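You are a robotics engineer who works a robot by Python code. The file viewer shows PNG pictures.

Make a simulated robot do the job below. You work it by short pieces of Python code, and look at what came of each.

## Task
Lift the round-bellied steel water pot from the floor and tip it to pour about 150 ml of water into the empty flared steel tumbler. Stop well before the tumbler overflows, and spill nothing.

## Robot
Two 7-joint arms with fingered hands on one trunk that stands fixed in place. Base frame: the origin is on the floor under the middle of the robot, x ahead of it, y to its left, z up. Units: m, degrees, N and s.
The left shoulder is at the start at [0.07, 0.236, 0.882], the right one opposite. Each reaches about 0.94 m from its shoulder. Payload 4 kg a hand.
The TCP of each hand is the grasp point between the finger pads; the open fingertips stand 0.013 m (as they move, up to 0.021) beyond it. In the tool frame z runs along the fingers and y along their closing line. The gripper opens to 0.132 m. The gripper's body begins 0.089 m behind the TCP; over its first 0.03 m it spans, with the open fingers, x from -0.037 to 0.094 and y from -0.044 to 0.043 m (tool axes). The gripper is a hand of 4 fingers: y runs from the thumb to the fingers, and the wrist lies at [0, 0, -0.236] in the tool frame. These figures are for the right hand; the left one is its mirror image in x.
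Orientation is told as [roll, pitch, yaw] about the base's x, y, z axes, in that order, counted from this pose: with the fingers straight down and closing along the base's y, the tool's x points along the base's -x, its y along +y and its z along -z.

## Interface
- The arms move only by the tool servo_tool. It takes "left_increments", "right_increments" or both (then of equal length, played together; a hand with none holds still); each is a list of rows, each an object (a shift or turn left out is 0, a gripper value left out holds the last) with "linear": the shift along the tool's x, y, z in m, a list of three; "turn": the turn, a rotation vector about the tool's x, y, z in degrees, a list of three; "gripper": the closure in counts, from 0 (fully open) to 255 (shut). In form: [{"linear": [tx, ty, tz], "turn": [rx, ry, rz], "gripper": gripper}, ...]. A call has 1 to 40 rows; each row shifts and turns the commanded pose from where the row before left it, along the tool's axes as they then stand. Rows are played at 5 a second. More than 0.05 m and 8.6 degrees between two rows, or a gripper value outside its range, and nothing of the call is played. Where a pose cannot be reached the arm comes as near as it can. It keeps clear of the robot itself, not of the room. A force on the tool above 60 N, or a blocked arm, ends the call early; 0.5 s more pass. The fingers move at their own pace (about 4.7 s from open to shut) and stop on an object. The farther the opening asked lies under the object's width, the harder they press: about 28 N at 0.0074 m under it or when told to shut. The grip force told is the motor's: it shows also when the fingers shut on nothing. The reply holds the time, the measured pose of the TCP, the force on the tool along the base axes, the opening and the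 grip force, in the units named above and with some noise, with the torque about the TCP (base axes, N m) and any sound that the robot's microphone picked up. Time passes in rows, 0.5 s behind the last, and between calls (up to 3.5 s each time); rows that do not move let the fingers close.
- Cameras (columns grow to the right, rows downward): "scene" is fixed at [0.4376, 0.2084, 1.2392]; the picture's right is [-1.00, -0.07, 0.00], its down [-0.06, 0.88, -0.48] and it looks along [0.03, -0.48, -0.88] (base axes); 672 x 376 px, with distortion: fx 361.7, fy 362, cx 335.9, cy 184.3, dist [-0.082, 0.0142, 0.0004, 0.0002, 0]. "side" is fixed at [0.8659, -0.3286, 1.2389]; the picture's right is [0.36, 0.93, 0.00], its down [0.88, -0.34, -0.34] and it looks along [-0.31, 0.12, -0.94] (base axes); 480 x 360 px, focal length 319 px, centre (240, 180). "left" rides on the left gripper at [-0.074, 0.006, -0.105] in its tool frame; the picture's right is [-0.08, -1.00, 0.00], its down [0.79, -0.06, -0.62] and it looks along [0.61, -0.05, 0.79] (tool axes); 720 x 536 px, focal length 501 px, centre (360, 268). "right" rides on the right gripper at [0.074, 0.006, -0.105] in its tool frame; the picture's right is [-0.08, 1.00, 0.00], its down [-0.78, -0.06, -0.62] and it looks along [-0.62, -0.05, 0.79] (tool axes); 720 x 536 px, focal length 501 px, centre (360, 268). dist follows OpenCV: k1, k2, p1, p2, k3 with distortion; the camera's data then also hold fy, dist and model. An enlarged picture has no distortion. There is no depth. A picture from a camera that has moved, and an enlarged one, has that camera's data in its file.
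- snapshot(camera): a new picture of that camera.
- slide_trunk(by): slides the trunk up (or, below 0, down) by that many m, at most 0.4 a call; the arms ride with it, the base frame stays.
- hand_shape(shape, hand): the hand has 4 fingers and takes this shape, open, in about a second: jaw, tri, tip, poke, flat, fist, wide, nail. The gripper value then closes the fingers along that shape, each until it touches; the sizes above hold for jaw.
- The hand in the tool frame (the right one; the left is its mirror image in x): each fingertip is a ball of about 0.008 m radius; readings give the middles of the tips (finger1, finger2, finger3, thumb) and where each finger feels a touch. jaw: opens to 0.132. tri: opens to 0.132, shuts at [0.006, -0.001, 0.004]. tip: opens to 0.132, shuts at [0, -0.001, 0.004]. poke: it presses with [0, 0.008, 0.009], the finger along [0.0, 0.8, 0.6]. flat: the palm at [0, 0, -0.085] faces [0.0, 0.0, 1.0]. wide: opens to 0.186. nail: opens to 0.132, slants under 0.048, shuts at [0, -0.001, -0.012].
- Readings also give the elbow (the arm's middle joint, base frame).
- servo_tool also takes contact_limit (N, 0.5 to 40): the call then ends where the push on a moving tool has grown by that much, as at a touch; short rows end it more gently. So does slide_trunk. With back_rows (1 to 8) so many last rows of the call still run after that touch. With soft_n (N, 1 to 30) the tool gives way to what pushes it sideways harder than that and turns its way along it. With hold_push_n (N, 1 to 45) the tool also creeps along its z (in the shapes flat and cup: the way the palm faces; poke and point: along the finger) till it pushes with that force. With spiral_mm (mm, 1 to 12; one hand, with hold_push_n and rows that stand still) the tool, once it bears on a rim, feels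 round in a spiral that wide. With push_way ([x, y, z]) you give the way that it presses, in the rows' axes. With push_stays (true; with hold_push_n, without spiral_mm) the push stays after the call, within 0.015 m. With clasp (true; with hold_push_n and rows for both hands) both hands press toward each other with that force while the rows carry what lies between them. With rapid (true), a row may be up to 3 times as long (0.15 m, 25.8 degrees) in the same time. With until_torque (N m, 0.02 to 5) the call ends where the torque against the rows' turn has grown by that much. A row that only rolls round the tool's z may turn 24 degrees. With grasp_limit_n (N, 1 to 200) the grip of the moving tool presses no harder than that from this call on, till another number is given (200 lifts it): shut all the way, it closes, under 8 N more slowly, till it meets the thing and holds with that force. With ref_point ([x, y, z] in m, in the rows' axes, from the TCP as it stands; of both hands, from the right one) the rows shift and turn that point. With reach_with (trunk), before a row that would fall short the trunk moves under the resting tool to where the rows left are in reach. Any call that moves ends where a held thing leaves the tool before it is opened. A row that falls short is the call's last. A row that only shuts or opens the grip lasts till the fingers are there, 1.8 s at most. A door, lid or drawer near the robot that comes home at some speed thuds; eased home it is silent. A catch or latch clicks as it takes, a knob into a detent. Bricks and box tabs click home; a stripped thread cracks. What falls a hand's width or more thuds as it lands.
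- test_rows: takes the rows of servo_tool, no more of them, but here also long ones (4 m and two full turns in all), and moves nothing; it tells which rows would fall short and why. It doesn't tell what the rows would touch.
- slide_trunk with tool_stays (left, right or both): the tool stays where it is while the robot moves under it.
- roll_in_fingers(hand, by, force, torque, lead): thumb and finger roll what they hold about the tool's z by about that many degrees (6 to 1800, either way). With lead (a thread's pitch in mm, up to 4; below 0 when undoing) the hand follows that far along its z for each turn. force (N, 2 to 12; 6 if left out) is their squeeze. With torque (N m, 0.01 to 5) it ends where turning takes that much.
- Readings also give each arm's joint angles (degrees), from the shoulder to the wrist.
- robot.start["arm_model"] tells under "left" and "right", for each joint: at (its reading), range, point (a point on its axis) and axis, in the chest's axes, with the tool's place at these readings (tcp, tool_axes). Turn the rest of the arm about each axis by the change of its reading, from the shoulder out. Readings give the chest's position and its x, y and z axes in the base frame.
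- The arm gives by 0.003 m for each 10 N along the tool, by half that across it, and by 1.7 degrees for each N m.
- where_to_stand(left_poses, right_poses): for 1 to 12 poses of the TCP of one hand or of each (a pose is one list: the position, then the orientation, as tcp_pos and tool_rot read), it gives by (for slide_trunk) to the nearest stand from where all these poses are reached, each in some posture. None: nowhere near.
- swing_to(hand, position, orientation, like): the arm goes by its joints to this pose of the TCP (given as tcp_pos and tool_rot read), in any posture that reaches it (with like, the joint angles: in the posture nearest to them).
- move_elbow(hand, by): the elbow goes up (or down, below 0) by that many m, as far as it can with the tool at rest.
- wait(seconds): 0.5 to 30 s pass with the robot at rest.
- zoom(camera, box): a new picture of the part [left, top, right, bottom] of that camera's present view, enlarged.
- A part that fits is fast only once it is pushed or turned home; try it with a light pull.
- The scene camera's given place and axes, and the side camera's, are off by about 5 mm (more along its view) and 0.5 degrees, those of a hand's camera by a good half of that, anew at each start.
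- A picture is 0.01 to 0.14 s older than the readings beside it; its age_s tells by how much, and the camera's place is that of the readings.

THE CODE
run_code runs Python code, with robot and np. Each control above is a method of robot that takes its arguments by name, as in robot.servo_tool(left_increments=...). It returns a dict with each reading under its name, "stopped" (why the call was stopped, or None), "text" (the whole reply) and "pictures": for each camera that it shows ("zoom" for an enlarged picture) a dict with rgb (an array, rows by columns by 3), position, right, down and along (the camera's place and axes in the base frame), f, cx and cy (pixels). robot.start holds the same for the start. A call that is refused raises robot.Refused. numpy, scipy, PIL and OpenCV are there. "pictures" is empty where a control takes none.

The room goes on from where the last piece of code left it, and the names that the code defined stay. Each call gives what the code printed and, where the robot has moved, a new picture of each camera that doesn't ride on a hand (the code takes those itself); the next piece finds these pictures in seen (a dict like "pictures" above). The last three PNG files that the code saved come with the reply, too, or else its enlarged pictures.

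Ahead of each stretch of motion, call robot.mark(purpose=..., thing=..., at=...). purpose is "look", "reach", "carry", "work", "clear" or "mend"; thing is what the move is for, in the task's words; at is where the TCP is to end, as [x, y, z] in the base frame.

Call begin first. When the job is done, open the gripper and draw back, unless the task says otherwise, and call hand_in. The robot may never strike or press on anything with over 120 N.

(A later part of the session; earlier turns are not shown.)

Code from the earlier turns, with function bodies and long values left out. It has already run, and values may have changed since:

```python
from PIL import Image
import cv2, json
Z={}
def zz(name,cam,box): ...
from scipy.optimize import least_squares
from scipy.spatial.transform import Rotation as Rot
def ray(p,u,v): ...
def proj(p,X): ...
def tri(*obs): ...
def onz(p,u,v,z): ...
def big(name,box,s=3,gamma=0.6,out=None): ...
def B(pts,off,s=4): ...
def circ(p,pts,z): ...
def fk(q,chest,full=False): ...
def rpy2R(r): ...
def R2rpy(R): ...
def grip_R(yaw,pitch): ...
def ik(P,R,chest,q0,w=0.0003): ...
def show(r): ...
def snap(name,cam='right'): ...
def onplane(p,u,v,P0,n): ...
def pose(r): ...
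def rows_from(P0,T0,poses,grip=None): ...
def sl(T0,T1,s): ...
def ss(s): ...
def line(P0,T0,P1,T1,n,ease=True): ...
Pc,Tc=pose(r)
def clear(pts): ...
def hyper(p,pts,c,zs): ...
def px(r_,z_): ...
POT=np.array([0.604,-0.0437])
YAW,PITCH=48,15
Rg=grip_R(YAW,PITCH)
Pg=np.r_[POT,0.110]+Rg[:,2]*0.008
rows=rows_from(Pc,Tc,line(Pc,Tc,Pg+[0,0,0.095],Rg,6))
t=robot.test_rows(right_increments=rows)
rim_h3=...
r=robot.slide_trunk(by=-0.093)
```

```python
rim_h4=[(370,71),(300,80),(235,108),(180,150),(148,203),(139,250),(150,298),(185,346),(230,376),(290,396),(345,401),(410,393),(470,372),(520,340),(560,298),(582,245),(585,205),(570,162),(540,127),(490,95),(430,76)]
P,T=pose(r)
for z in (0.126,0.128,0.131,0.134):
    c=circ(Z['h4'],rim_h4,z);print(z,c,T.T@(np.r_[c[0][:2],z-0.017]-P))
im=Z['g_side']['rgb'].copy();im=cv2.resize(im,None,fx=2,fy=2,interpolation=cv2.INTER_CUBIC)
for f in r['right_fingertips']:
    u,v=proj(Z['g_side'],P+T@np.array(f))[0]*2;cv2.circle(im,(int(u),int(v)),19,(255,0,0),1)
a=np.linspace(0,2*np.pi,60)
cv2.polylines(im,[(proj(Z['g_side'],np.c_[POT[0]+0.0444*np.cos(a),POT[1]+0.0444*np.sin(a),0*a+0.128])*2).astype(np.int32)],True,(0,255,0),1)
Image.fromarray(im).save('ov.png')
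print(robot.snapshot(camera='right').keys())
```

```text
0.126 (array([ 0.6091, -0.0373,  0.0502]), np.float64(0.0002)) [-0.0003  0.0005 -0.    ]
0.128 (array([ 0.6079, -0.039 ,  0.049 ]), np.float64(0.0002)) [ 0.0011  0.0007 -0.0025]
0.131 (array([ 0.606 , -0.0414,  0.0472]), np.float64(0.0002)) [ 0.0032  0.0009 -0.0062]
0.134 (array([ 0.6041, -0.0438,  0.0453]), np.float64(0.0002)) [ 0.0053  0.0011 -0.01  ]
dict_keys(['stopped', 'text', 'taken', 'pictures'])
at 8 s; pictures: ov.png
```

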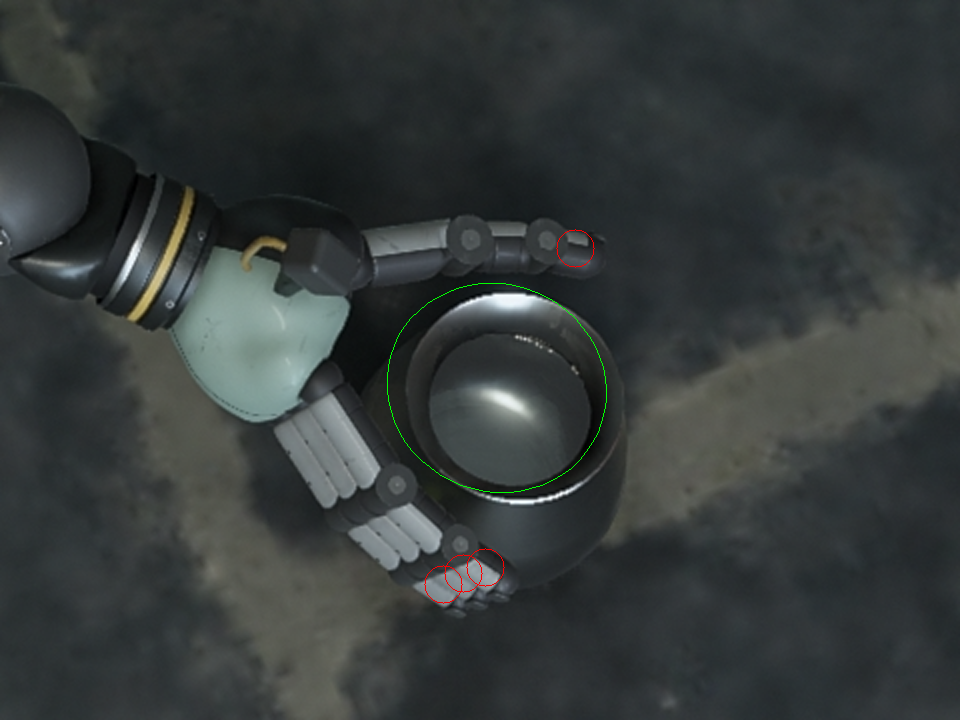

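```python
r=robot.servo_tool(right_increments=[{'gripper':255}]+[{}]*8);print(r['text'])
snap('h5')
zz('g_side2','side',[240,150,330,230])
zz('g_scene2','scene',[245,235,345,320])
```

```text
clock: 14.3
left_tcp_pos: [0.5933, 0.3699, 0.2547]
left_tool_rot: [0.0, 0.1, 0.0]
left_wrist_force: [0.2, 0.8, -0.8]
left_mean force: [-0.08, -0.04, 0.06]
left_wrist_torque: [-0.01, 0.01, 0.01]
left_grip_width: 0.1319
left_gripper_force: 0.0
left_shape: jaw
left_fingertips: [[-0.0233, 0.0741, 0.005], [0.0001, 0.0748, 0.0053], [0.0231, 0.0736, 0.0049], [0.0003, -0.0763, 0.0042]]
left_joint angles: [26.6, 6.9, 12.0, 80.2, 2.0, -107.6, 74.3]
left_elbow: [0.2533, 0.2854, 0.4132]
right_tcp_pos: [0.6104, -0.0372, 0.1078]
right_tool_rot: [-0.6, 75.3, -132.5]
right_wrist_force: [2.8, 1.2, 1.9]
right_mean force: [1.11, 0.1, 0.7]
right_wrist_torque: [-0.03, -0.06, 0.02]
right_grip_width: 0.0675
right_gripper_force: 28.5
right_shape: jaw
right_fingertips: [[0.0226, 0.0435, 0.0048], [-0.0002, 0.0369, 0.0045], [-0.0228, 0.0543, 0.0052], [0.0004, -0.0402, 0.0031]]
right_touch: [[0.0231, 0.0392, 0.0039], [-0.0022, 0.0321, 0.0036], [-0.0262, 0.05, 0.0049], [-0.0018, -0.0354, -0.0015]]
right_joint angles: [20.5, 19.0, -51.6, 51.5, -7.1, 26.6, 113.8]
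right_elbow: [0.2075, -0.3277, 0.398]
right joints allow a turn about the tool's z of: [150.0, -360.0]
trunk travel left (down, up): [-0.187, 0.753]
chest position: [0.0022, 0.0005, 0.7075]
chest axes: [[1.0, 0.0, -0.0031], [0.0, 1.0, -0.0003], [0.0031, 0.0003, 1.0]]
g_side2 (360, 480, 3) {'position': array([ 0.8659, -0.3286,  1.2389]), 'right': array([0.3618, 0.9323, 0.    ]), 'down': array([ 0.8778, -0.3406, -0.3368]), 'along': array([-0.314 ,  0.1218, -0.9416]), 'f': 1435.1, 'cx': 37.5, 'cy': 135.0, 'age_s': 0.1}
g_scene2 (378, 672, 3) {'position': array([0.4376, 0.2084, 1.2392]), 'right': array([-0.9974, -0.072 ,  0.    ]), 'down': array([-0.0632,  0.8764, -0.4774]), 'along': array([ 0.0344, -0.4762, -0.8787]), 'f': 1568.6, 'cx': 516.4, 'cy': -220.3, 'age_s': 0.098}
at 14 s; pictures: scene, side, h5.png, g_side2.png, g_scene2.png
```

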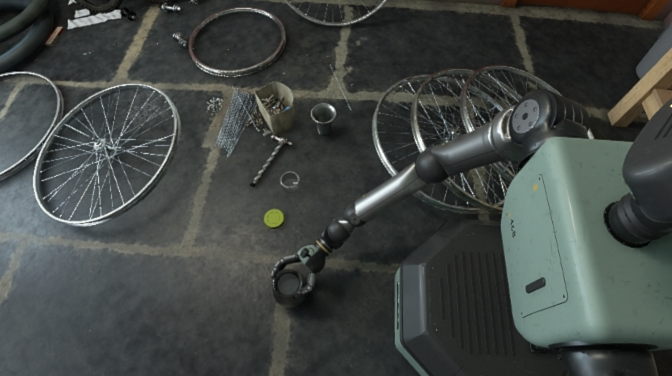

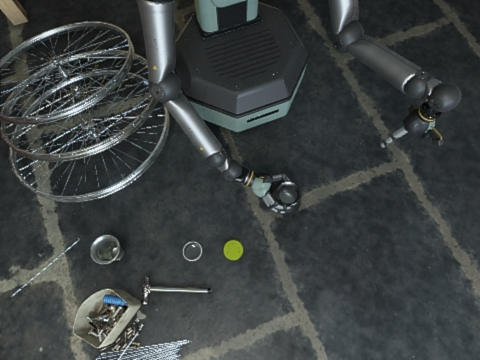

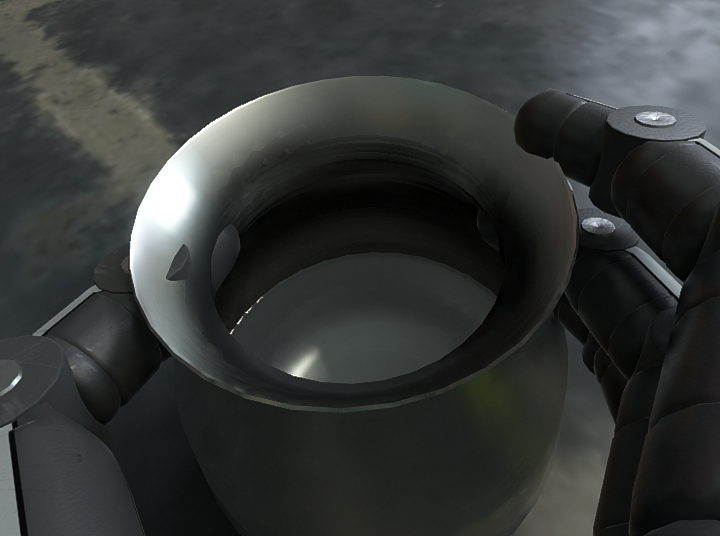

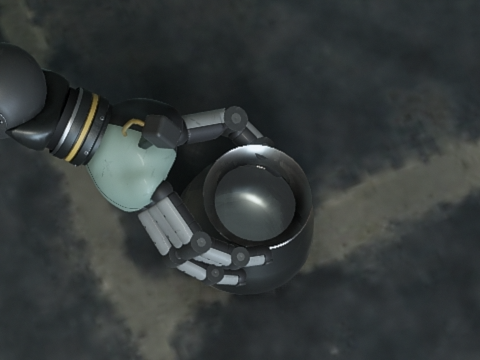

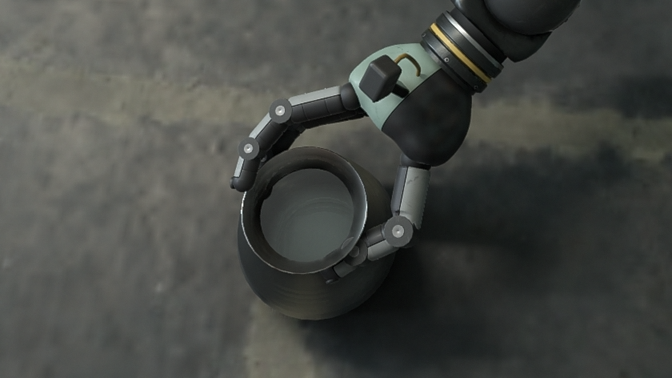

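```python
Pgr,Tgr=pose(r);rgr=r
robot.mark(purpose='carry',thing='round-bellied steel water pot',at=[0.51,-0.76,0.27])
rows=rows_from(Pgr,Tgr,line(Pgr,Tgr,Pgr+[0,0,0.09],Tgr,9))
r=robot.servo_tool(right_increments=rows+[{}]*4);show(r);print(r.get('right_mean force'),r.get('right_touch'))
snap('h6')
```

```text
stopped None
clock 17.0
right_tcp_pos [0.6108, -0.0376, 0.198]
right_tool_rot [-1.0, 75.3, -132.7]
right_wrist_force [-0.1, -0.2, -4.7]
right_wrist_torque [0.03, -0.07, -0.03]
right_grip_width 0.0586
right_gripper_force 27.9
right_fingertips [[0.0228, 0.0319, 0.0049], [-0.0001, 0.0366, 0.0059], [-0.0231, 0.0492, 0.0051], [-0.0004, -0.0358, 0.0018]]
right_joint angles [16.3, 28.2, -46.5, 76.5, -10.3, 11.5, 117.7]
right_elbow [0.1822, -0.3793, 0.4095]
chest position [0.0026, 0.0003, 0.7074]
[0.0, 0.09, -5.24] [[0.0176, 0.0335, 0.0123], [0.0019, 0.0335, 0.004], [-0.026, 0.0451, 0.0045], [-0.0019, -0.0317, -0.0025]]
at 17 s; pictures: scene, side, h6.png
```

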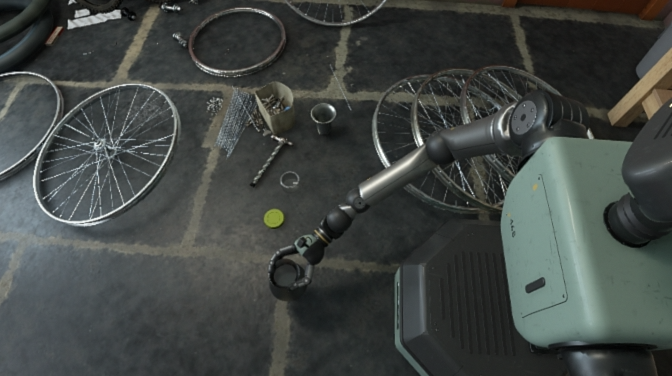

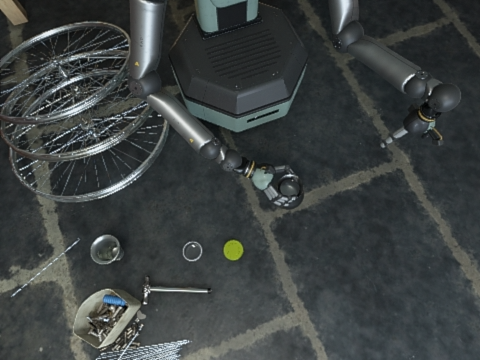

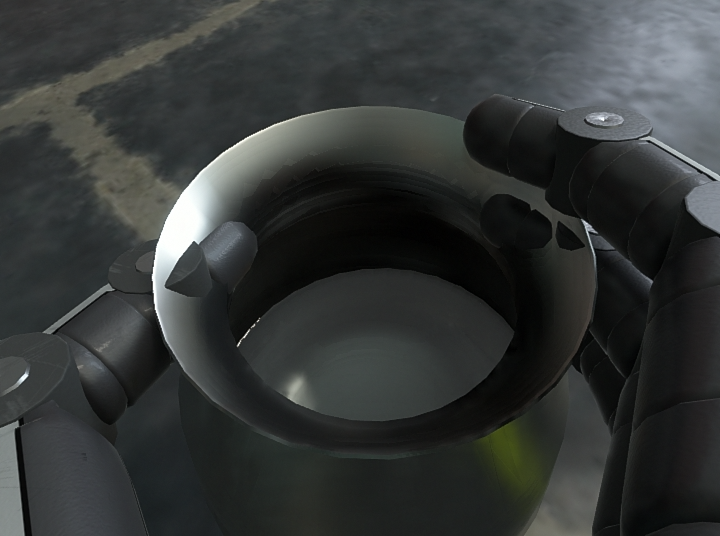

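```python
def fit_rim(p,pts,rad,c0,n0):
    def mk(q):
        n=Rot.from_rotvec(q[3]*e1+q[4]*e2).apply(n0);return q[:3],n
    n0=np.array(n0,float);e1=np.cross(n0,[0.3,0.9,0.1]);e1/=np.linalg.norm(e1);e2=np.cross(n0,e1)
    def f(q):
        c,n=mk(q);return [np.linalg.norm(onplane(p,u,v,c,n)-c)-rad for u,v in pts]
    s=least_squares(f,np.r_[c0,0,0],x_scale=[.01,.01,.01,.1,.1]);c,n=mk(s.x);return c,n,np.std(s.fun)
rim_h5=[(365,75),(295,84),(230,112),(175,154),(141,205),(129,255),(138,305),(172,354),(220,387),(280,407),(335,412),(400,405),(460,384),(512,350),(552,308),(574,258),(578,215),(566,172),(480,97),(425,80)]
rim_h6=[(370,105),(305,113),(245,139),(192,183),(162,232),(152,285),(162,340),(198,396),(245,432),(305,453),(370,460),(440,451),(500,426),(548,389),(582,338),(596,285),(590,235),(440,114)]
def campose_tool(p):
    Rc=np.stack([p['right'],p['down'],p['along']],1)
    return Rc
p0=robot.start['pictures']['right'];Ps,Ts=pose(robot.start)
CR=Ts.T@campose_tool(p0);CP=np.array([0.074,0.006,-0.105])
def toolcam(p):
    q=dict(p);q['position']=CP;q['right'],q['down'],q['along']=CR.T;return q
up_t=Rg.T@np.array([0,0,1.])
for nm,pts in [('h4',rim_h4),('h5',rim_h5),('h6',rim_h6)]:
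    c,n,e=fit_rim(toolcam(Z[nm]),pts,0.044,[0.02,0,-0.015],up_t);print(nm,c,n,round(e,5),'neck',c-0.017*n)
print(up_t)
big('h6',[0,0,720,536],1.6,0.55)
zz('g_side3','side',[240,145,330,225])
zz('g_scene3','scene',[245,225,345,310])
```

```text
h4 [ 0.0233  0.0011 -0.0151] [ 0.966  -0.0042 -0.2584] 0.00021 neck [ 0.0069  0.0012 -0.0108]
h5 [ 0.0227 -0.0005 -0.0167] [ 0.9651 -0.0103 -0.2617] 0.00017 neck [ 0.0063 -0.0003 -0.0122]
h6 [ 0.0156  0.0034 -0.0204] [ 0.9603  0.0369 -0.2764] 0.00025 neck [-0.0007  0.0028 -0.0157]
[ 0.9659 -0.     -0.2588]
g_side3 (360, 480, 3) {'position': array([ 0.8659, -0.3286,  1.2389]), 'right': array([0.3618, 0.9323, 0.    ]), 'down': array([ 0.8778, -0.3406, -0.3368]), 'along': array([-0.314 ,  0.1218, -0.9416]), 'f': 1435.1, 'cx': 37.5, 'cy': 157.5, 'age_s': 0.103}
g_scene3 (378, 672, 3) {'position': array([0.4376, 0.2084, 1.2392]), 'right': array([-0.9974, -0.072 ,  0.    ]), 'down': array([-0.0632,  0.8764, -0.4774]), 'along': array([ 0.0344, -0.4762, -0.8787]), 'f': 1573.4, 'cx': 516.5, 'cy': -177.1, 'age_s': 0.102}
at 17 s; pictures: h6_b.png, g_side3.png, g_scene3.png
```

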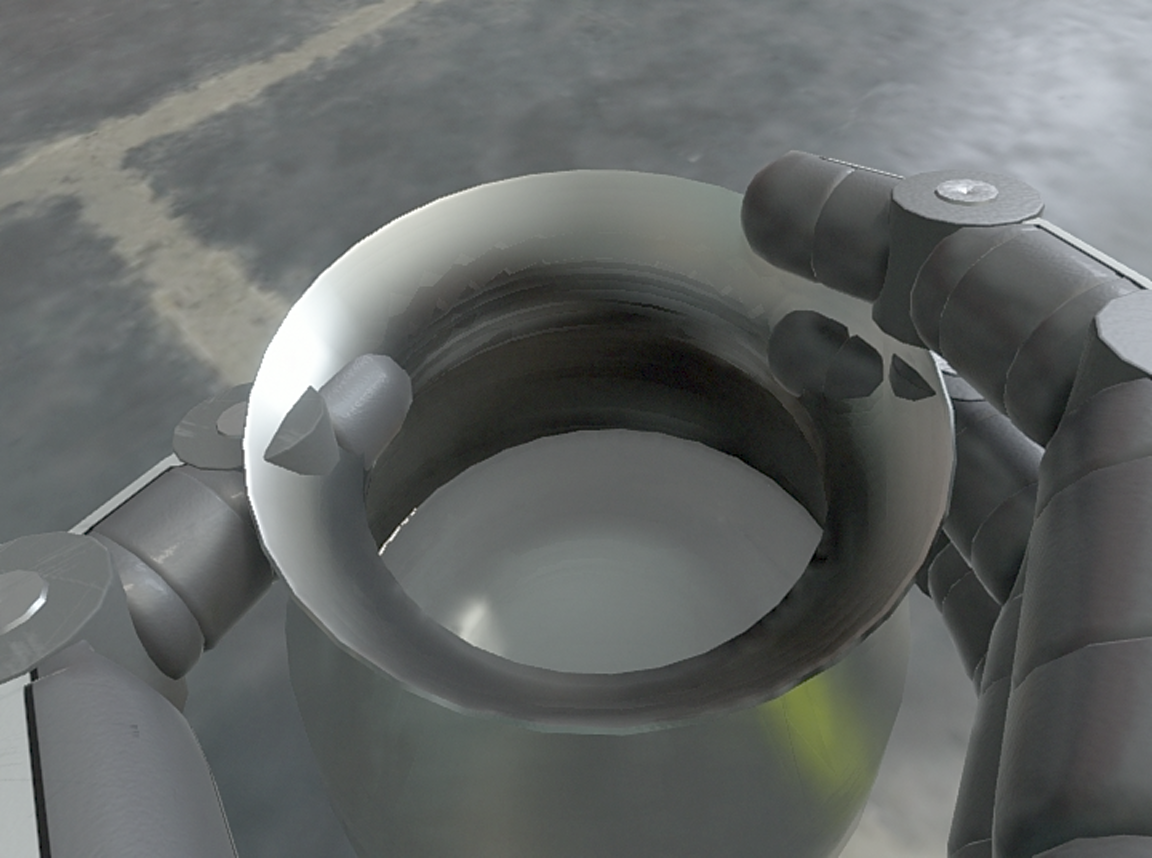

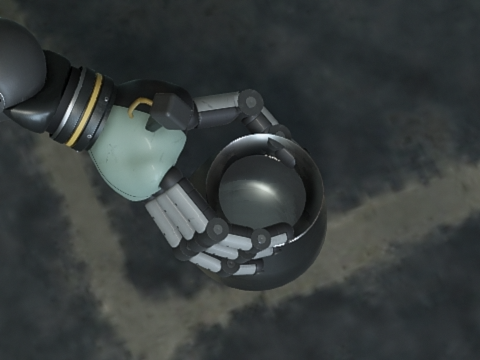

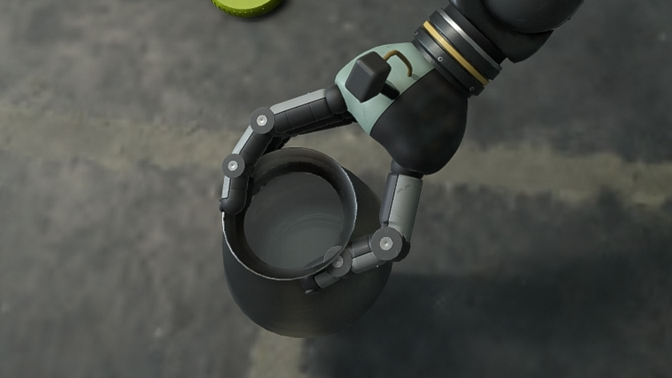

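```python
tc=toolcam(Z['h6'])
print('thumb DIP,PIP',onplane(tc,146,263,np.array([0.012,0,0]),np.array([1.,0,0])),onplane(tc,-2,377,np.array([0.013,0,0]),np.array([1.,0,0])))
BIAS=np.array([-0.002,0,0.0025])
# pot profile, h from the rim plane
PH=np.array([0.003,0.006,0.012,0.025,0.04,0.05,0.06,0.08,0.09,0.10,0.108,0.114,0.120,0.131])-0.131
PR=np.array([0.040,0.048,0.052,0.056,0.059,0.059,0.058,0.0535,0.049,0.042,0.035,0.033,0.035,0.044])
hh=np.linspace(PH[0],0,400);rr=np.interp(hh,PH,PR)-0.0005;dh=hh[1]-hh[0]
def Vkeep(th,neck=True):
    t=np.radians(th);low=hh*np.cos(t)-rr*np.sin(t)
    L=low[hh>-0.03].max() if neck else low[-1]
    d=np.clip((hh*np.cos(t)-L)/np.sin(t)/rr,-1,1)
    return (rr**2*(np.arccos(d)-d*np.sqrt(1-d*d))).sum()*dh*1e6
print('V0',(np.pi*rr**2)[hh<-0.090].sum()*dh*1e6)
for th in range(50,96,5): print(th,round(Vkeep(th)),round(Vkeep(th,False)))
TUM=np.array([0.554,-0.715])
c_t,n_t,_=fit_rim(tc,rim_h6,0.044,[0.02,0,-0.015],up_t);c_t=c_t+BIAS
def potframe(n,az):
    f=np.array([0,0,1.])-n*n[2];f/=np.linalg.norm(f);l=np.cross(n,f)
    d=l*np.cos(np.radians(az))+f*np.sin(np.radians(az))
    return np.stack([d,np.cross(n,d),n],1)
AZ=25;F_t=potframe(n_t,AZ);lip_t=c_t+0.044*F_t[:,0];print('lip',lip_t)
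def Wf(head,th): return Rot.from_euler('ZY',[head,th],degrees=True).as_matrix()
def tool_for(lip,head,th):
    T=Wf(head,th)@F_t.T;return lip-T@lip_t,T
aa=np.linspace(0,2*np.pi,48,endpoint=False)
def potpts(P,T):
    h=hh[::10];r_=rr[::10]+0.001
    X=np.stack([np.outer(r_,np.cos(aa)).ravel(),np.outer(r_,np.sin(aa)).ravel(),np.repeat(h,len(aa))],1)
    return P+(c_t+X@F_t.T)@T.T
THUMB=np.vstack([np.linspace([0,-0.036,0.002],[0,-0.049,-0.012],6),np.linspace([0,-0.049,-0.012],[0,-0.06,-0.044],8),np.linspace([0,-0.06,-0.044],[0,-0.028,-0.085],8)])
def dtum(X): return np.linalg.norm(np.maximum(np.c_[np.linalg.norm(X[:,:2]-TUM,axis=1)-0.0505,X[:,2]-0.121],0),axis=1).min()
HEAD=50;dvec=np.array([np.cos(np.radians(HEAD)),np.sin(np.radians(HEAD)),0])
LIPXY=np.r_[TUM,0]-0.012*dvec
Pc,Tc=pose(r);lip0=Pc+Tc@lip_t;W0=Tc@F_t;head0=np.degrees(np.arctan2(W0[1,0],W0[0,0]));print(lip0,head0)
E0=Rot.from_matrix(Wf(head0,0).T@W0).as_rotvec()
path=[];q=np.array(r['right_joint angles']);chc=np.array(r['chest position'])
for i in range(1,41):
    s=ss(i/29);st=ss((i-19)/21);th=50*st
    lip=lip0+(LIPXY-lip0)*s
    lip[2]=lip0[2]+(0.285-lip0[2])*ss(i/17)+(0.20-0.285)*ss((i-24)/16)
    T=Wf(head0+(HEAD-head0)*s,th)@Rot.from_rotvec(E0*(1-s)).as_matrix()@F_t.T;P=lip-T@lip_t
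    path.append((P,T));q,e=ik(P,T,chc,q,w=0.01)
    if i%3==1: print(i,P.round(3),round(th),'clr',round(dtum(potpts(P,T)),3),q.round(0),clear(fk(q,chc,True)[2]))
rows=rows_from(Pc,Tc,path)
print(robot.test_rows(right_increments=rows)['text'])
def lipz(th): return np.interp(th,[50,60,70,80,95],[0.20,0.178,0.165,0.158,0.156])
ext=[tool_for(LIPXY+[0,0,lipz(th)],HEAD,th) for th in (60,70,80,90,100)]
for (P,T),th in zip(ext,(60,70,80,90,100)):
    q,e=ik(P,T,chc,q,w=0.01);X=P+THUMB@T.T;L=P+T@lip_t
    print(th,P.round(3),round(dtum(potpts(P,T)),3),'thumb',round(dtum(X)-0.011,3),'stream',np.linalg.norm(X[:,:2]-L[:2],axis=1).min().round(4),q.round(0),fk(q,chc,True)[2][3:6].round(2).tolist())
print(robot.test_rows(right_increments=rows_from(Pc,Tc,path[1::2]+ext))['text'])
```

```text
thumb DIP,PIP [ 0.012  -0.0452 -0.0191] [ 0.013  -0.0594 -0.0503]
V0 345.8791601642726
50 656 656
55 580 567
60 501 473
65 423 383
70 351 299
75 288 223
80 230 155
85 178 95
90 130 47
95 87 14
lip [ 0.0203 -0.0363  0.    ]
[ 0.5872 -0.0097  0.2178] 112.68642052209661
1 [ 0.611 -0.04   0.199] 0 clr 0.558 [ 16.  29. -46.  76. -11.  11. 118.] (np.float64(0.106), np.float64(0.175))
4 [ 0.607 -0.076  0.207] 0 clr 0.522 [ 13.  32. -44.  81.  -9.  10. 120.] (np.float64(0.111), np.float64(0.183))
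7 [ 0.6   -0.146  0.223] 0 clr 0.454 [  7.  39. -39.  88.  -6.   9. 123.] (np.float64(0.128), np.float64(0.202))
10 [ 0.59  -0.24   0.241] 0 clr 0.362 [ -1.  47. -31.  93.  -1.   8. 128.] (np.float64(0.157), np.float64(0.231))
13 [ 0.579 -0.348  0.256] 0 clr 0.259 [-11.  53. -23.  94.   5.   9. 135.] (np.float64(0.204), np.float64(0.266))
16 [ 0.566 -0.459  0.265] 0 clr 0.155 [-19.  58. -14.  91.  10.  10. 142.] (np.float64(0.262), np.float64(0.304))
19 [ 0.554 -0.565  0.266] 0 clr 0.062 [-23.  59.  -8.  83.  13.  12. 148.] (np.float64(0.317), np.float64(0.334))
22 [ 0.543 -0.656  0.268] 3 clr 0.037 [-22.  60.  -5.  75.  12.  11. 150.] (np.float64(0.36), np.float64(0.357))
25 [ 0.534 -0.724  0.272] 10 clr 0.037 [-21.  62.  -5.  70.  10.   7. 149.] (np.float64(0.386), np.float64(0.378))
28 [ 0.529 -0.759  0.267] 20 clr 0.032 [-18.  64.  -7.  68.   9.   1. 143.] (np.float64(0.397), np.float64(0.389))
31 [ 0.529 -0.762  0.253] 30 clr 0.027 [-15.  65. -12.  69.   8.  -6. 135.] (np.float64(0.394), np.float64(0.39))
34 [ 0.53  -0.761  0.236] 40 clr 0.026 [-10.  64. -16.  68.   8. -13. 127.] (np.float64(0.382), np.float64(0.382))
37 [ 0.53  -0.76   0.222] 47 clr 0.022 [ -7.  62. -20.  67.   9. -17. 120.] (np.float64(0.369), np.float64(0.372))
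40 [ 0.531 -0.759  0.216] 50 clr 0.02 [ -5.  61. -21.  66.   9. -19. 117.] (np.float64(0.362), np.float64(0.367))
every row is in reach
right fingertips at the last pose, as now bent (base frame): [[0.547, -0.773, 0.25], [0.531, -0.788, 0.241], [0.514, -0.807, 0.239], [0.53, -0.735, 0.191]]
60 [ 0.533 -0.757  0.2  ] 0.017 thumb 0.035 stream 0.0186 [  0.  59. -27.  64.  11. -25. 107.] [[0.1, -0.53, 0.52], [0.31, -0.6, 0.35], [0.38, -0.62, 0.32]]
70 [ 0.536 -0.754  0.192] 0.018 thumb 0.024 stream 0.0197 [  5.  57. -32.  63.  15. -31.  97.] [[0.11, -0.52, 0.51], [0.33, -0.58, 0.33], [0.4, -0.6, 0.31]]
80 [ 0.539 -0.75   0.19 ] 0.021 thumb 0.02 stream 0.0203 [  9.  55. -38.  61.  19. -37.  88.] [[0.13, -0.51, 0.5], [0.34, -0.56, 0.32], [0.41, -0.58, 0.3]]
90 [ 0.543 -0.745  0.192] 0.029 thumb 0.021 stream 0.0202 [ 14.  53. -45.  59.  24. -42.  78.] [[0.15, -0.5, 0.49], [0.36, -0.54, 0.31], [0.43, -0.56, 0.29]]
100 [ 0.547 -0.74   0.194] 0.036 thumb 0.023 stream 0.0195 [ 19.  51. -53.  55.  29. -47.  70.] [[0.17, -0.49, 0.49], [0.37, -0.53, 0.3], [0.44, -0.55, 0.28]]
every row is in reach
right fingertips at the last pose, as now bent (base frame): [[0.579, -0.735, 0.216], [0.564, -0.75, 0.227], [0.551, -0.763, 0.245], [0.529, -0.737, 0.164]]
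at 17 s; pictures: scene, side
```

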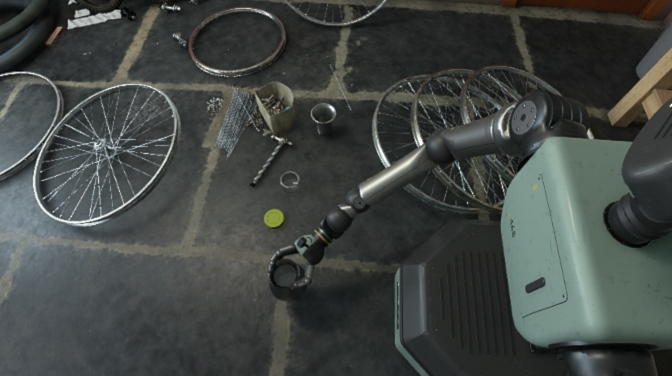

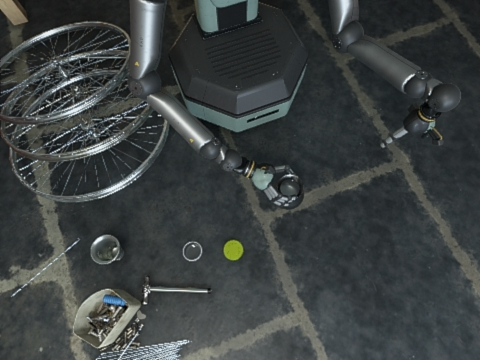

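```python
path=[]
for i in range(1,38):
    s=ss(i/29);th=40*ss((i-20)/17)
    lip=lip0+(LIPXY-lip0)*s
    lip[2]=lip0[2]+(0.29-lip0[2])*ss(i/17)+(0.245-0.29)*ss((i-25)/12)
    T=Wf(head0+(HEAD-head0)*s,th)@Rot.from_rotvec(E0*(1-s)).as_matrix()@F_t.T;path.append((lip-T@lip_t,T))
print(min(dtum(potpts(P,T)) for P,T in path))
robot.mark(purpose='carry',thing='round-bellied steel water pot',at=path[-1][0].tolist())
r=robot.servo_tool(right_increments=rows_from(Pc,Tc,path)+[{}]*3);show(r);print(r.get('right_mean force'),r.get('right_touch'))
print(path[-1][0],R2rpy(path[-1][1]))
snap('h7')
zz('p_side1','side',[30,195,150,285])
zz('p_scene1','scene',[280,50,400,145])
```

```text
0.038672248818671075
stopped None
clock 25.8
right_tcp_pos [0.5264, -0.7602, 0.2561]
right_tool_rot [51.7, 39.6, -148.2]
right_wrist_force [-0.4, -0.3, -5.2]
right_wrist_torque [0.18, -0.22, -0.02]
right_grip_width 0.0582
right_gripper_force 28.2
right_fingertips [[0.0232, 0.032, 0.0036], [-0.0001, 0.0366, 0.0059], [-0.0241, 0.0477, 0.0052], [0.0, -0.0359, 0.0031]]
right_joint angles [-15.4, 68.7, -15.1, 73.6, 9.0, -15.2, 131.7]
right_elbow [0.0641, -0.5584, 0.5702]
chest position [0.0011, -0.0018, 0.7083]
[0.26, 0.12, -5.28] [[0.0183, 0.0312, 0.012], [0.0025, 0.0331, 0.0041], [-0.026, 0.0436, 0.0043], [-0.0005, -0.0303, -0.0024]]
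[ 0.5295 -0.7611  0.2541] [  52.1072   39.665  -147.7044]
p_side1 (360, 480, 3) {'position': array([ 0.8659, -0.3286,  1.2389]), 'right': array([0.3618, 0.9323, 0.    ]), 'down': array([ 0.8778, -0.3406, -0.3368]), 'along': array([-0.314 ,  0.1218, -0.9416]), 'f': 1275.7, 'cx': 840.0, 'cy': -60.0, 'age_s': 0.098}
p_scene1 (378, 672, 3) {'position': array([0.4376, 0.2084, 1.2392]), 'right': array([-0.9974, -0.072 ,  0.    ]), 'down': array([-0.0632,  0.8764, -0.4774]), 'along': array([ 0.0344, -0.4762, -0.8787]), 'f': 1410.7, 'cx': 319.7, 'cy': 530.9, 'age_s': 0.096}
at 26 s; pictures: scene, side, h7.png, p_side1.png, p_scene1.png
```

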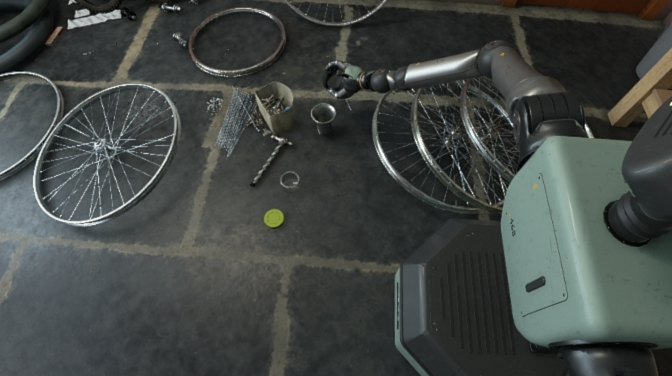

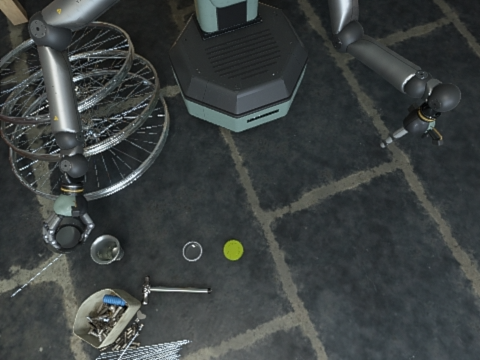

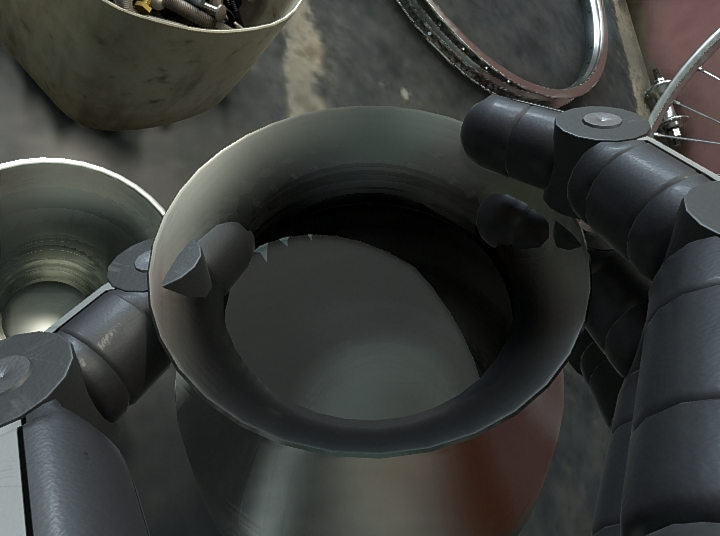

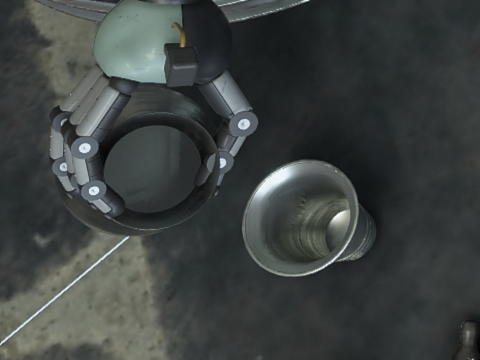

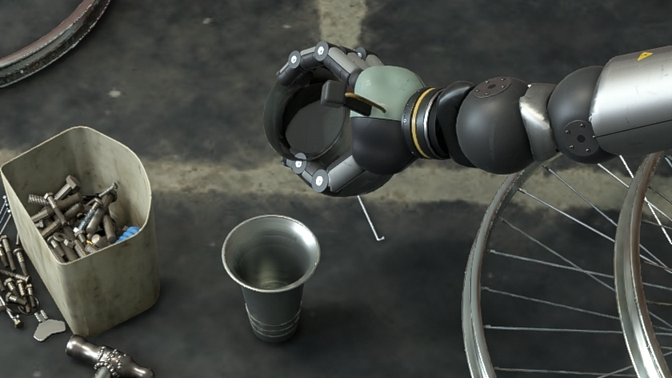

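```python
rim_h7=[(365,105),(300,113),(240,139),(189,182),(159,231),(148,283),(158,338),(194,394),(242,430),(302,451),(365,459),(435,450),(495,425),(542,388),(576,337),(590,285),(584,235),(435,114)]
c,n,e=fit_rim(toolcam(Z['h7']),rim_h7,0.044,[0.02,0,-0.015],up_t);print(c,n,e)
P,T=pose(r);nw=T@n;print('tilt',np.degrees(np.arccos(nw[2])),'head',np.degrees(np.arctan2(nw[1],nw[0])),'lip',P+T@lip_t)
tr=[(0,164),(20,158),(45,156),(75,159),(100,165),(125,178),(148,193),(164,210)]
for z in (0.118,0.121,0.124): print(circ(Z['h7'],tr,z))
def ring(c,n,rad):
    e1=np.cross(n,[0.3,0.9,0.1]);e1/=np.linalg.norm(e1);e2=np.cross(n,e1);return c+rad*(np.outer(np.cos(a),e1)+np.outer(np.sin(a),e2))
def overlay(name,curves,s=2,g=0.6):
    im=((Z[name]['rgb']/255.)**g*255).astype(np.uint8);im=cv2.resize(im,None,fx=s,fy=s,interpolation=cv2.INTER_CUBIC)
    for X,col in curves: cv2.polylines(im,[np.round((proj(Z[name],X)+0.5)*s-0.5).astype(np.int32)],False,col,1,cv2.LINE_AA)
    Image.fromarray(im).save(name+'_o.png')
UP=np.array([0,0,1.])
overlay('h7',[(ring(P+T@c,nw,0.044),(0,255,0)),(ring(np.r_[TUM,0.121],UP,0.05),(255,0,0)),(ring(np.r_[TUM,0.004],UP,0.0243),(255,0,0))],1.6)
overlay('p_side1',[(ring(P+T@(c+BIAS),nw,0.044),(0,255,0)),(ring(np.r_[TUM,0.12],UP,0.05),(255,0,0))])
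overlay('p_scene1',[(ring(P+T@(c+BIAS),nw,0.044),(0,255,0)),(ring(np.r_[TUM,0.12],UP,0.05),(255,0,0))])
```

```text
[ 0.0154  0.0026 -0.0199] [ 0.9589  0.0464 -0.2798] 0.0002451438156038861
tilt 39.38434784593455 head 49.29948454928802 lip [ 0.5433 -0.7233  0.2471]
(array([ 0.5542, -0.7069,  0.0495]), np.float64(0.0003))
(array([ 0.5534, -0.7066,  0.0488]), np.float64(0.0003))
(array([ 0.5526, -0.7064,  0.0482]), np.float64(0.0003))
at 26 s; pictures: h7_o.png, p_side1_o.png, p_scene1_o.png
```

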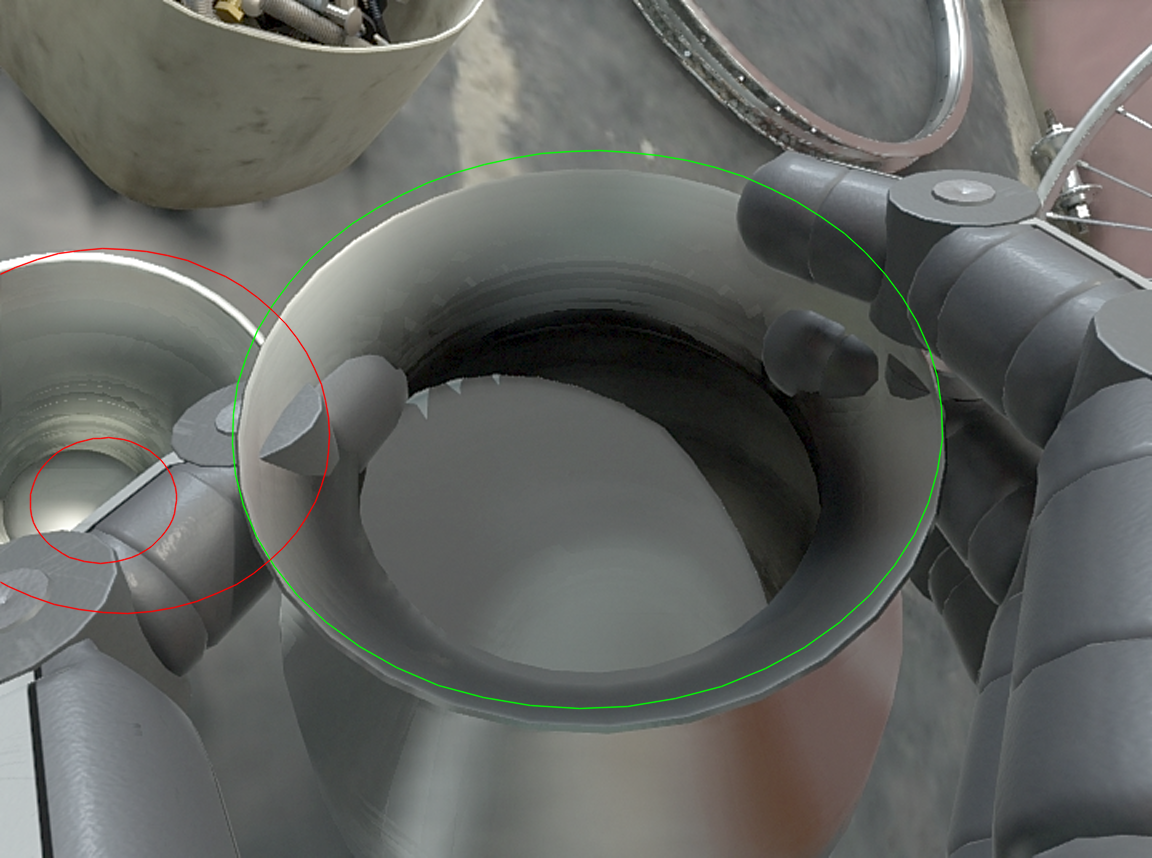

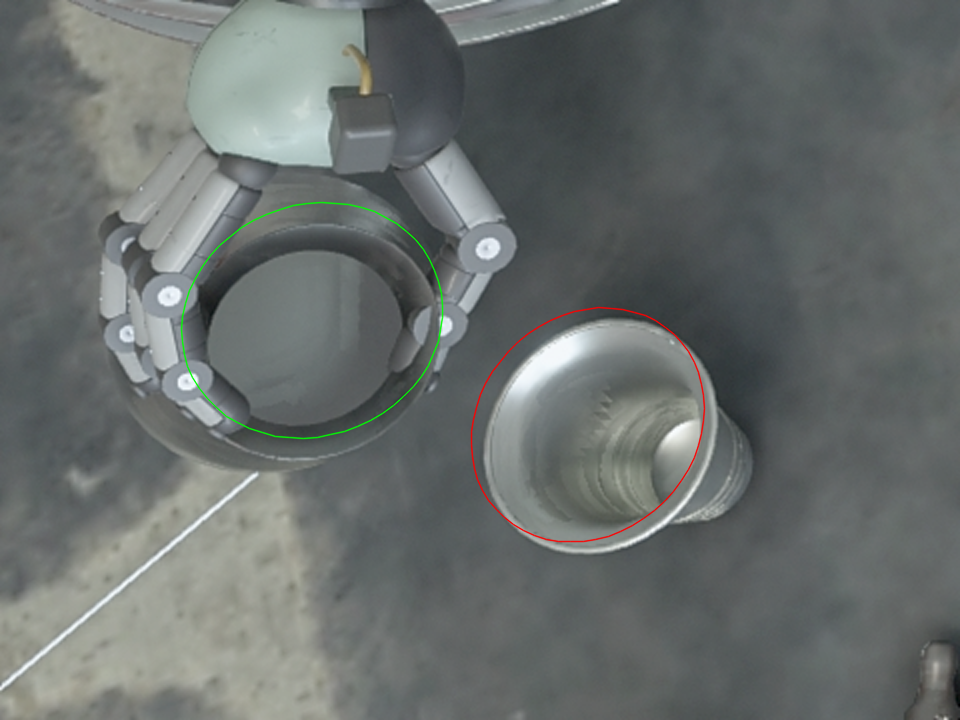

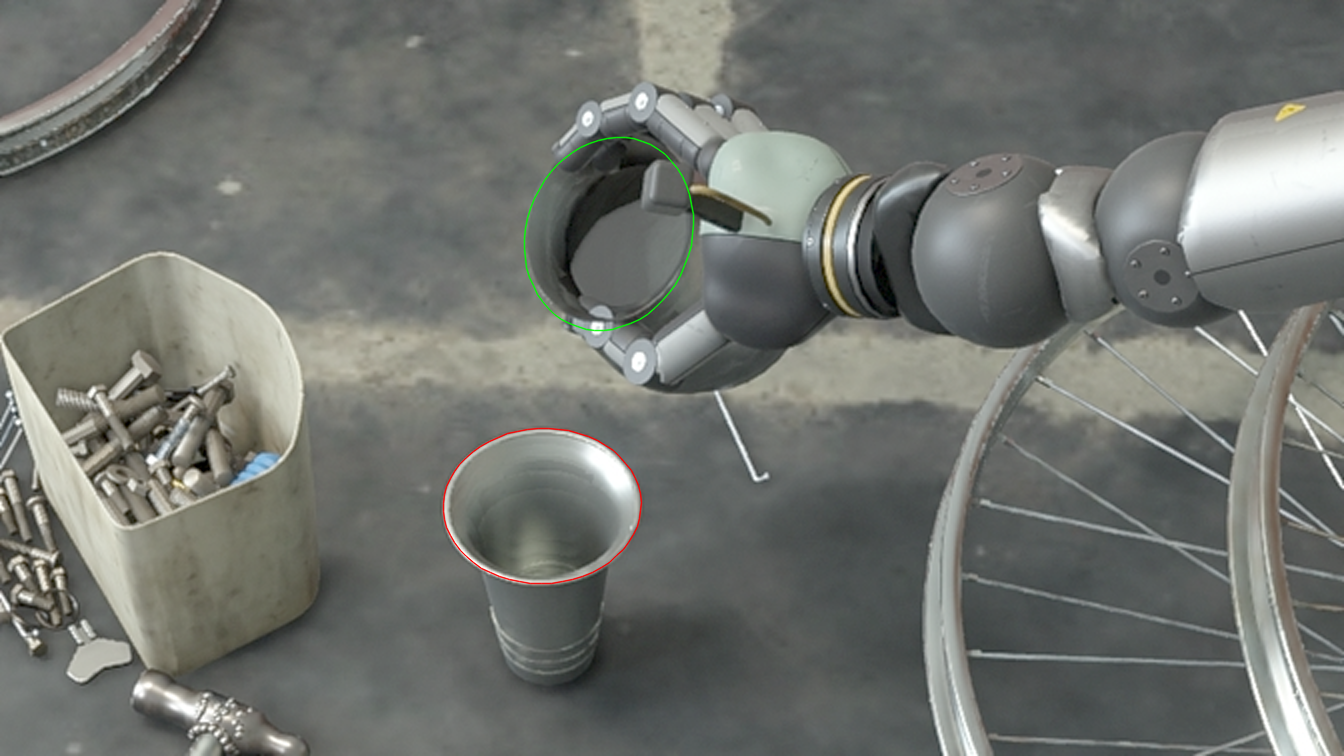

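```python
TUM=np.array([0.553,-0.712]);LIPXY=np.r_[TUM,0]-0.012*dvec
cmd=path[-1];cur_th=40.;LOG=[]
def tip_to(th1,n,z1=None,hold=3):
    global cmd,cur_th,r
    l0=cmd[0]+cmd[1]@lip_t;l1=LIPXY+[0,0,z1 if z1 else lipz(th1)]
    ps=[tool_for(l0+(l1-l0)*s,HEAD,cur_th+(th1-cur_th)*s) for s in ss(np.arange(1,n+1)/n)]
    cl=min(dtum(potpts(P,T)) for P,T in ps);print('clearance',round(cl,4));assert cl>0.012
    r=robot.servo_tool(right_increments=rows_from(*cmd,ps)+[{}]*hold);cmd=ps[-1];cur_th=th1
    P,T=pose(r);nw=T@n_t
    print(r['stopped'],r['clock'],'tilt',np.degrees(np.arccos(nw[2])).round(1),'lip',P+T@lip_t,'F',r.get('right_mean force'),'M',r['right_wrist_torque'],r['right_grip_width'])
    for l in r['text'].split('\n'):
        if 'reach' in l or 'sound' in l or 'hear' in l: print(l)
    LOG.append(r)
robot.mark(purpose='work',thing='pour water from the pot into the flared steel tumbler',at=tool_for(LIPXY+[0,0,0.158],HEAD,83)[0].tolist())
tip_to(64,15,z1=0.175,hold=4)
snap('h8')
zz('p_side2','side',[40,200,140,275])
zz('p_scene2','scene',[285,65,385,145])
```

```text
clearance 0.0196
None 29.6 tilt 64.0 lip [ 0.5414 -0.719   0.1769] F [-0.14, 0.19, -5.47] M [0.2, -0.23, -0.01] 0.0582
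p_side2 (360, 480, 3) {'position': array([ 0.8659, -0.3286,  1.2389]), 'right': array([0.3618, 0.9323, 0.    ]), 'down': array([ 0.8778, -0.3406, -0.3368]), 'along': array([-0.314 ,  0.1218, -0.9416]), 'f': 1530.8, 'cx': 960.0, 'cy': -96.0, 'age_s': 0.086}
p_scene2 (378, 672, 3) {'position': array([0.4376, 0.2084, 1.2392]), 'right': array([-0.9974, -0.072 ,  0.    ]), 'down': array([-0.0632,  0.8764, -0.4774]), 'along': array([ 0.0344, -0.4762, -0.8787]), 'f': 1682.6, 'cx': 340.3, 'cy': 560.5, 'age_s': 0.084}
at 30 s; pictures: scene, side, h8.png, p_side2.png, p_scene2.png
```

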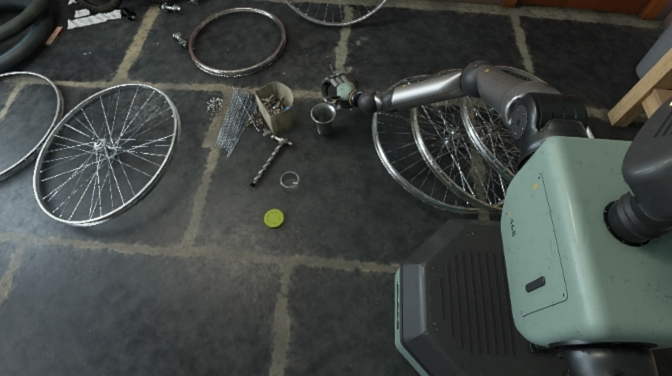

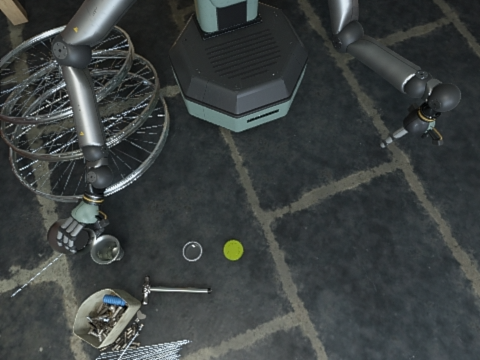

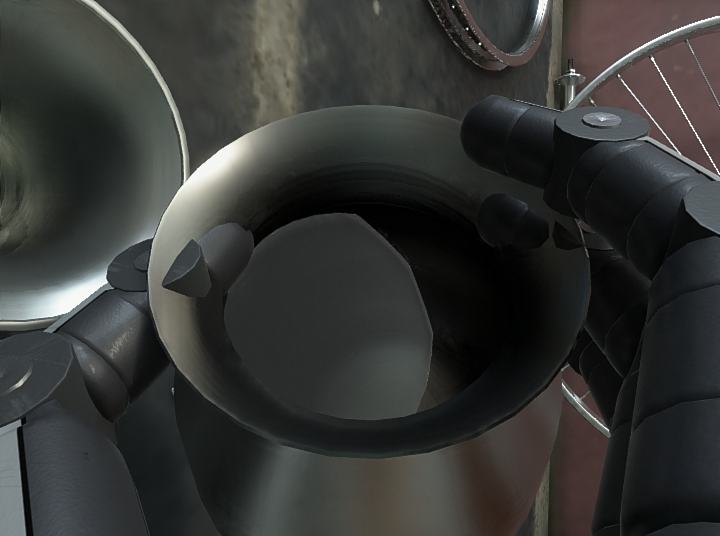

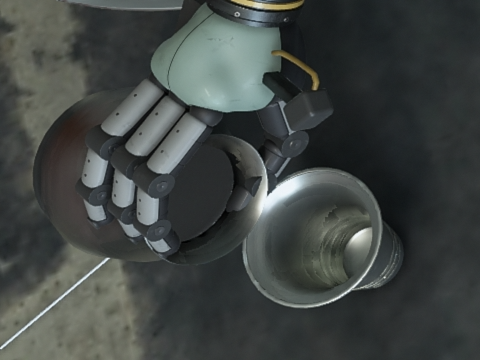

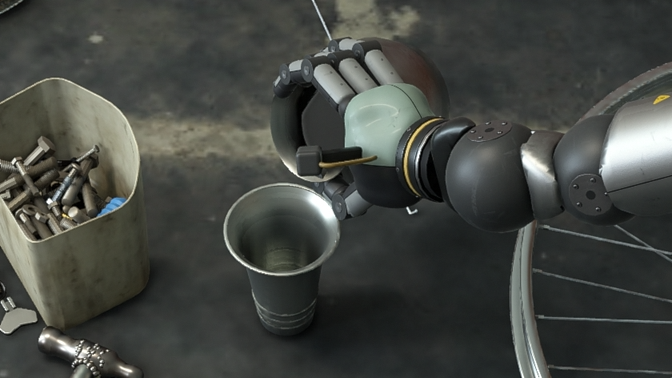

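```python
tr=[(97,0),(130,30),(158,68),(178,110),(188,150),(189,175),(55,326),(30,331),(0,332)]
for z in (0.118,0.121,0.124,0.127): print(z,circ(Z['h8'],tr,z))
P,T=pose(r)
c,n,e=fit_rim(Z['h8'],rim_h7,0.044,P+T@c_t,T@n_t)
dn=-UP+n*n[2];dn/=np.linalg.norm(dn);print('lip',c+0.044*dn,np.degrees(np.arccos(n[2])),np.degrees(np.arctan2(n[1],n[0])))
# water level in the pot from its edge on the inner wall
def hit_inner(p,u,v,c,n):
    o,d=ray(p,u,v);ts=np.linspace(0.05,0.3,2000);X=o+np.outer(ts,d);h=(X-c)@n;rad=np.linalg.norm(X-c-np.outer(h,n),axis=1)
    k=np.argmax((h<-0.02)&((rad>np.interp(h,PH,PR))|(h<PH[0])));return X[k],h[k]
print([ (round(hit_inner(Z['h8'],u,v,c,n)[0][2],4),round(hit_inner(Z['h8'],u,v,c,n)[1],3)) for u,v in [(280,226),(310,216),(355,214),(385,240),(410,270),(432,335),(428,380)]])
print('neck low',(c-0.017*n+0.033*dn)[2])
```

```text
0.118 (array([ 0.5535, -0.7058,  0.0527]), np.float64(0.0001))
0.121 (array([ 0.5529, -0.7048,  0.0518]), np.float64(0.0001))
0.124 (array([ 0.5523, -0.7037,  0.0508]), np.float64(0.0001))
0.127 (array([ 0.5517, -0.7027,  0.0498]), np.float64(0.0001))
lip [ 0.541  -0.7171  0.1796] 63.46376161513 49.56507519470731
[(np.float64(0.1607), np.float64(-0.044)), (np.float64(0.165), np.float64(-0.046)), (np.float64(0.172), np.float64(-0.052)), (np.float64(0.1705), np.float64(-0.072)), (np.float64(0.1713), np.float64(-0.091)), (np.float64(0.1717), np.float64(-0.121)), (np.float64(0.1735), np.float64(-0.128))]
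neck low 0.18183270442063879
at 30 s; pictures: none, as the robot has not moved
```

```python
TUM=np.array([0.556,-0.707]);LIPXY=np.r_[TUM,0]-0.010*dvec
tip_to(77,18,z1=0.162,hold=5)
snap('h9')
zz('p_side3','side',[66,215,146,275])
zz('p_scene3','scene',[290,80,370,140])
```

```text
clearance 0.0209
None 34.3 tilt 77.1 lip [ 0.546  -0.7135  0.1643] F [0.1, -0.07, -5.37] M [0.21, -0.24, -0.02] 0.0576
p_side3 (360, 480, 3) {'position': array([ 0.8659, -0.3286,  1.2389]), 'right': array([0.3618, 0.9323, 0.    ]), 'down': array([ 0.8778, -0.3406, -0.3368]), 'along': array([-0.314 ,  0.1218, -0.9416]), 'f': 1913.5, 'cx': 1044.0, 'cy': -210.0, 'age_s': 0.109}
p_scene3 (378, 672, 3) {'position': array([0.4376, 0.2084, 1.2392]), 'right': array([-0.9974, -0.072 ,  0.    ]), 'down': array([-0.0632,  0.8764, -0.4774]), 'along': array([ 0.0344, -0.4762, -0.8787]), 'f': 2246.7, 'cx': 373.1, 'cy': 652.9, 'age_s': 0.091}
at 35 s; pictures: scene, side, h9.png, p_side3.png, p_scene3.png
```

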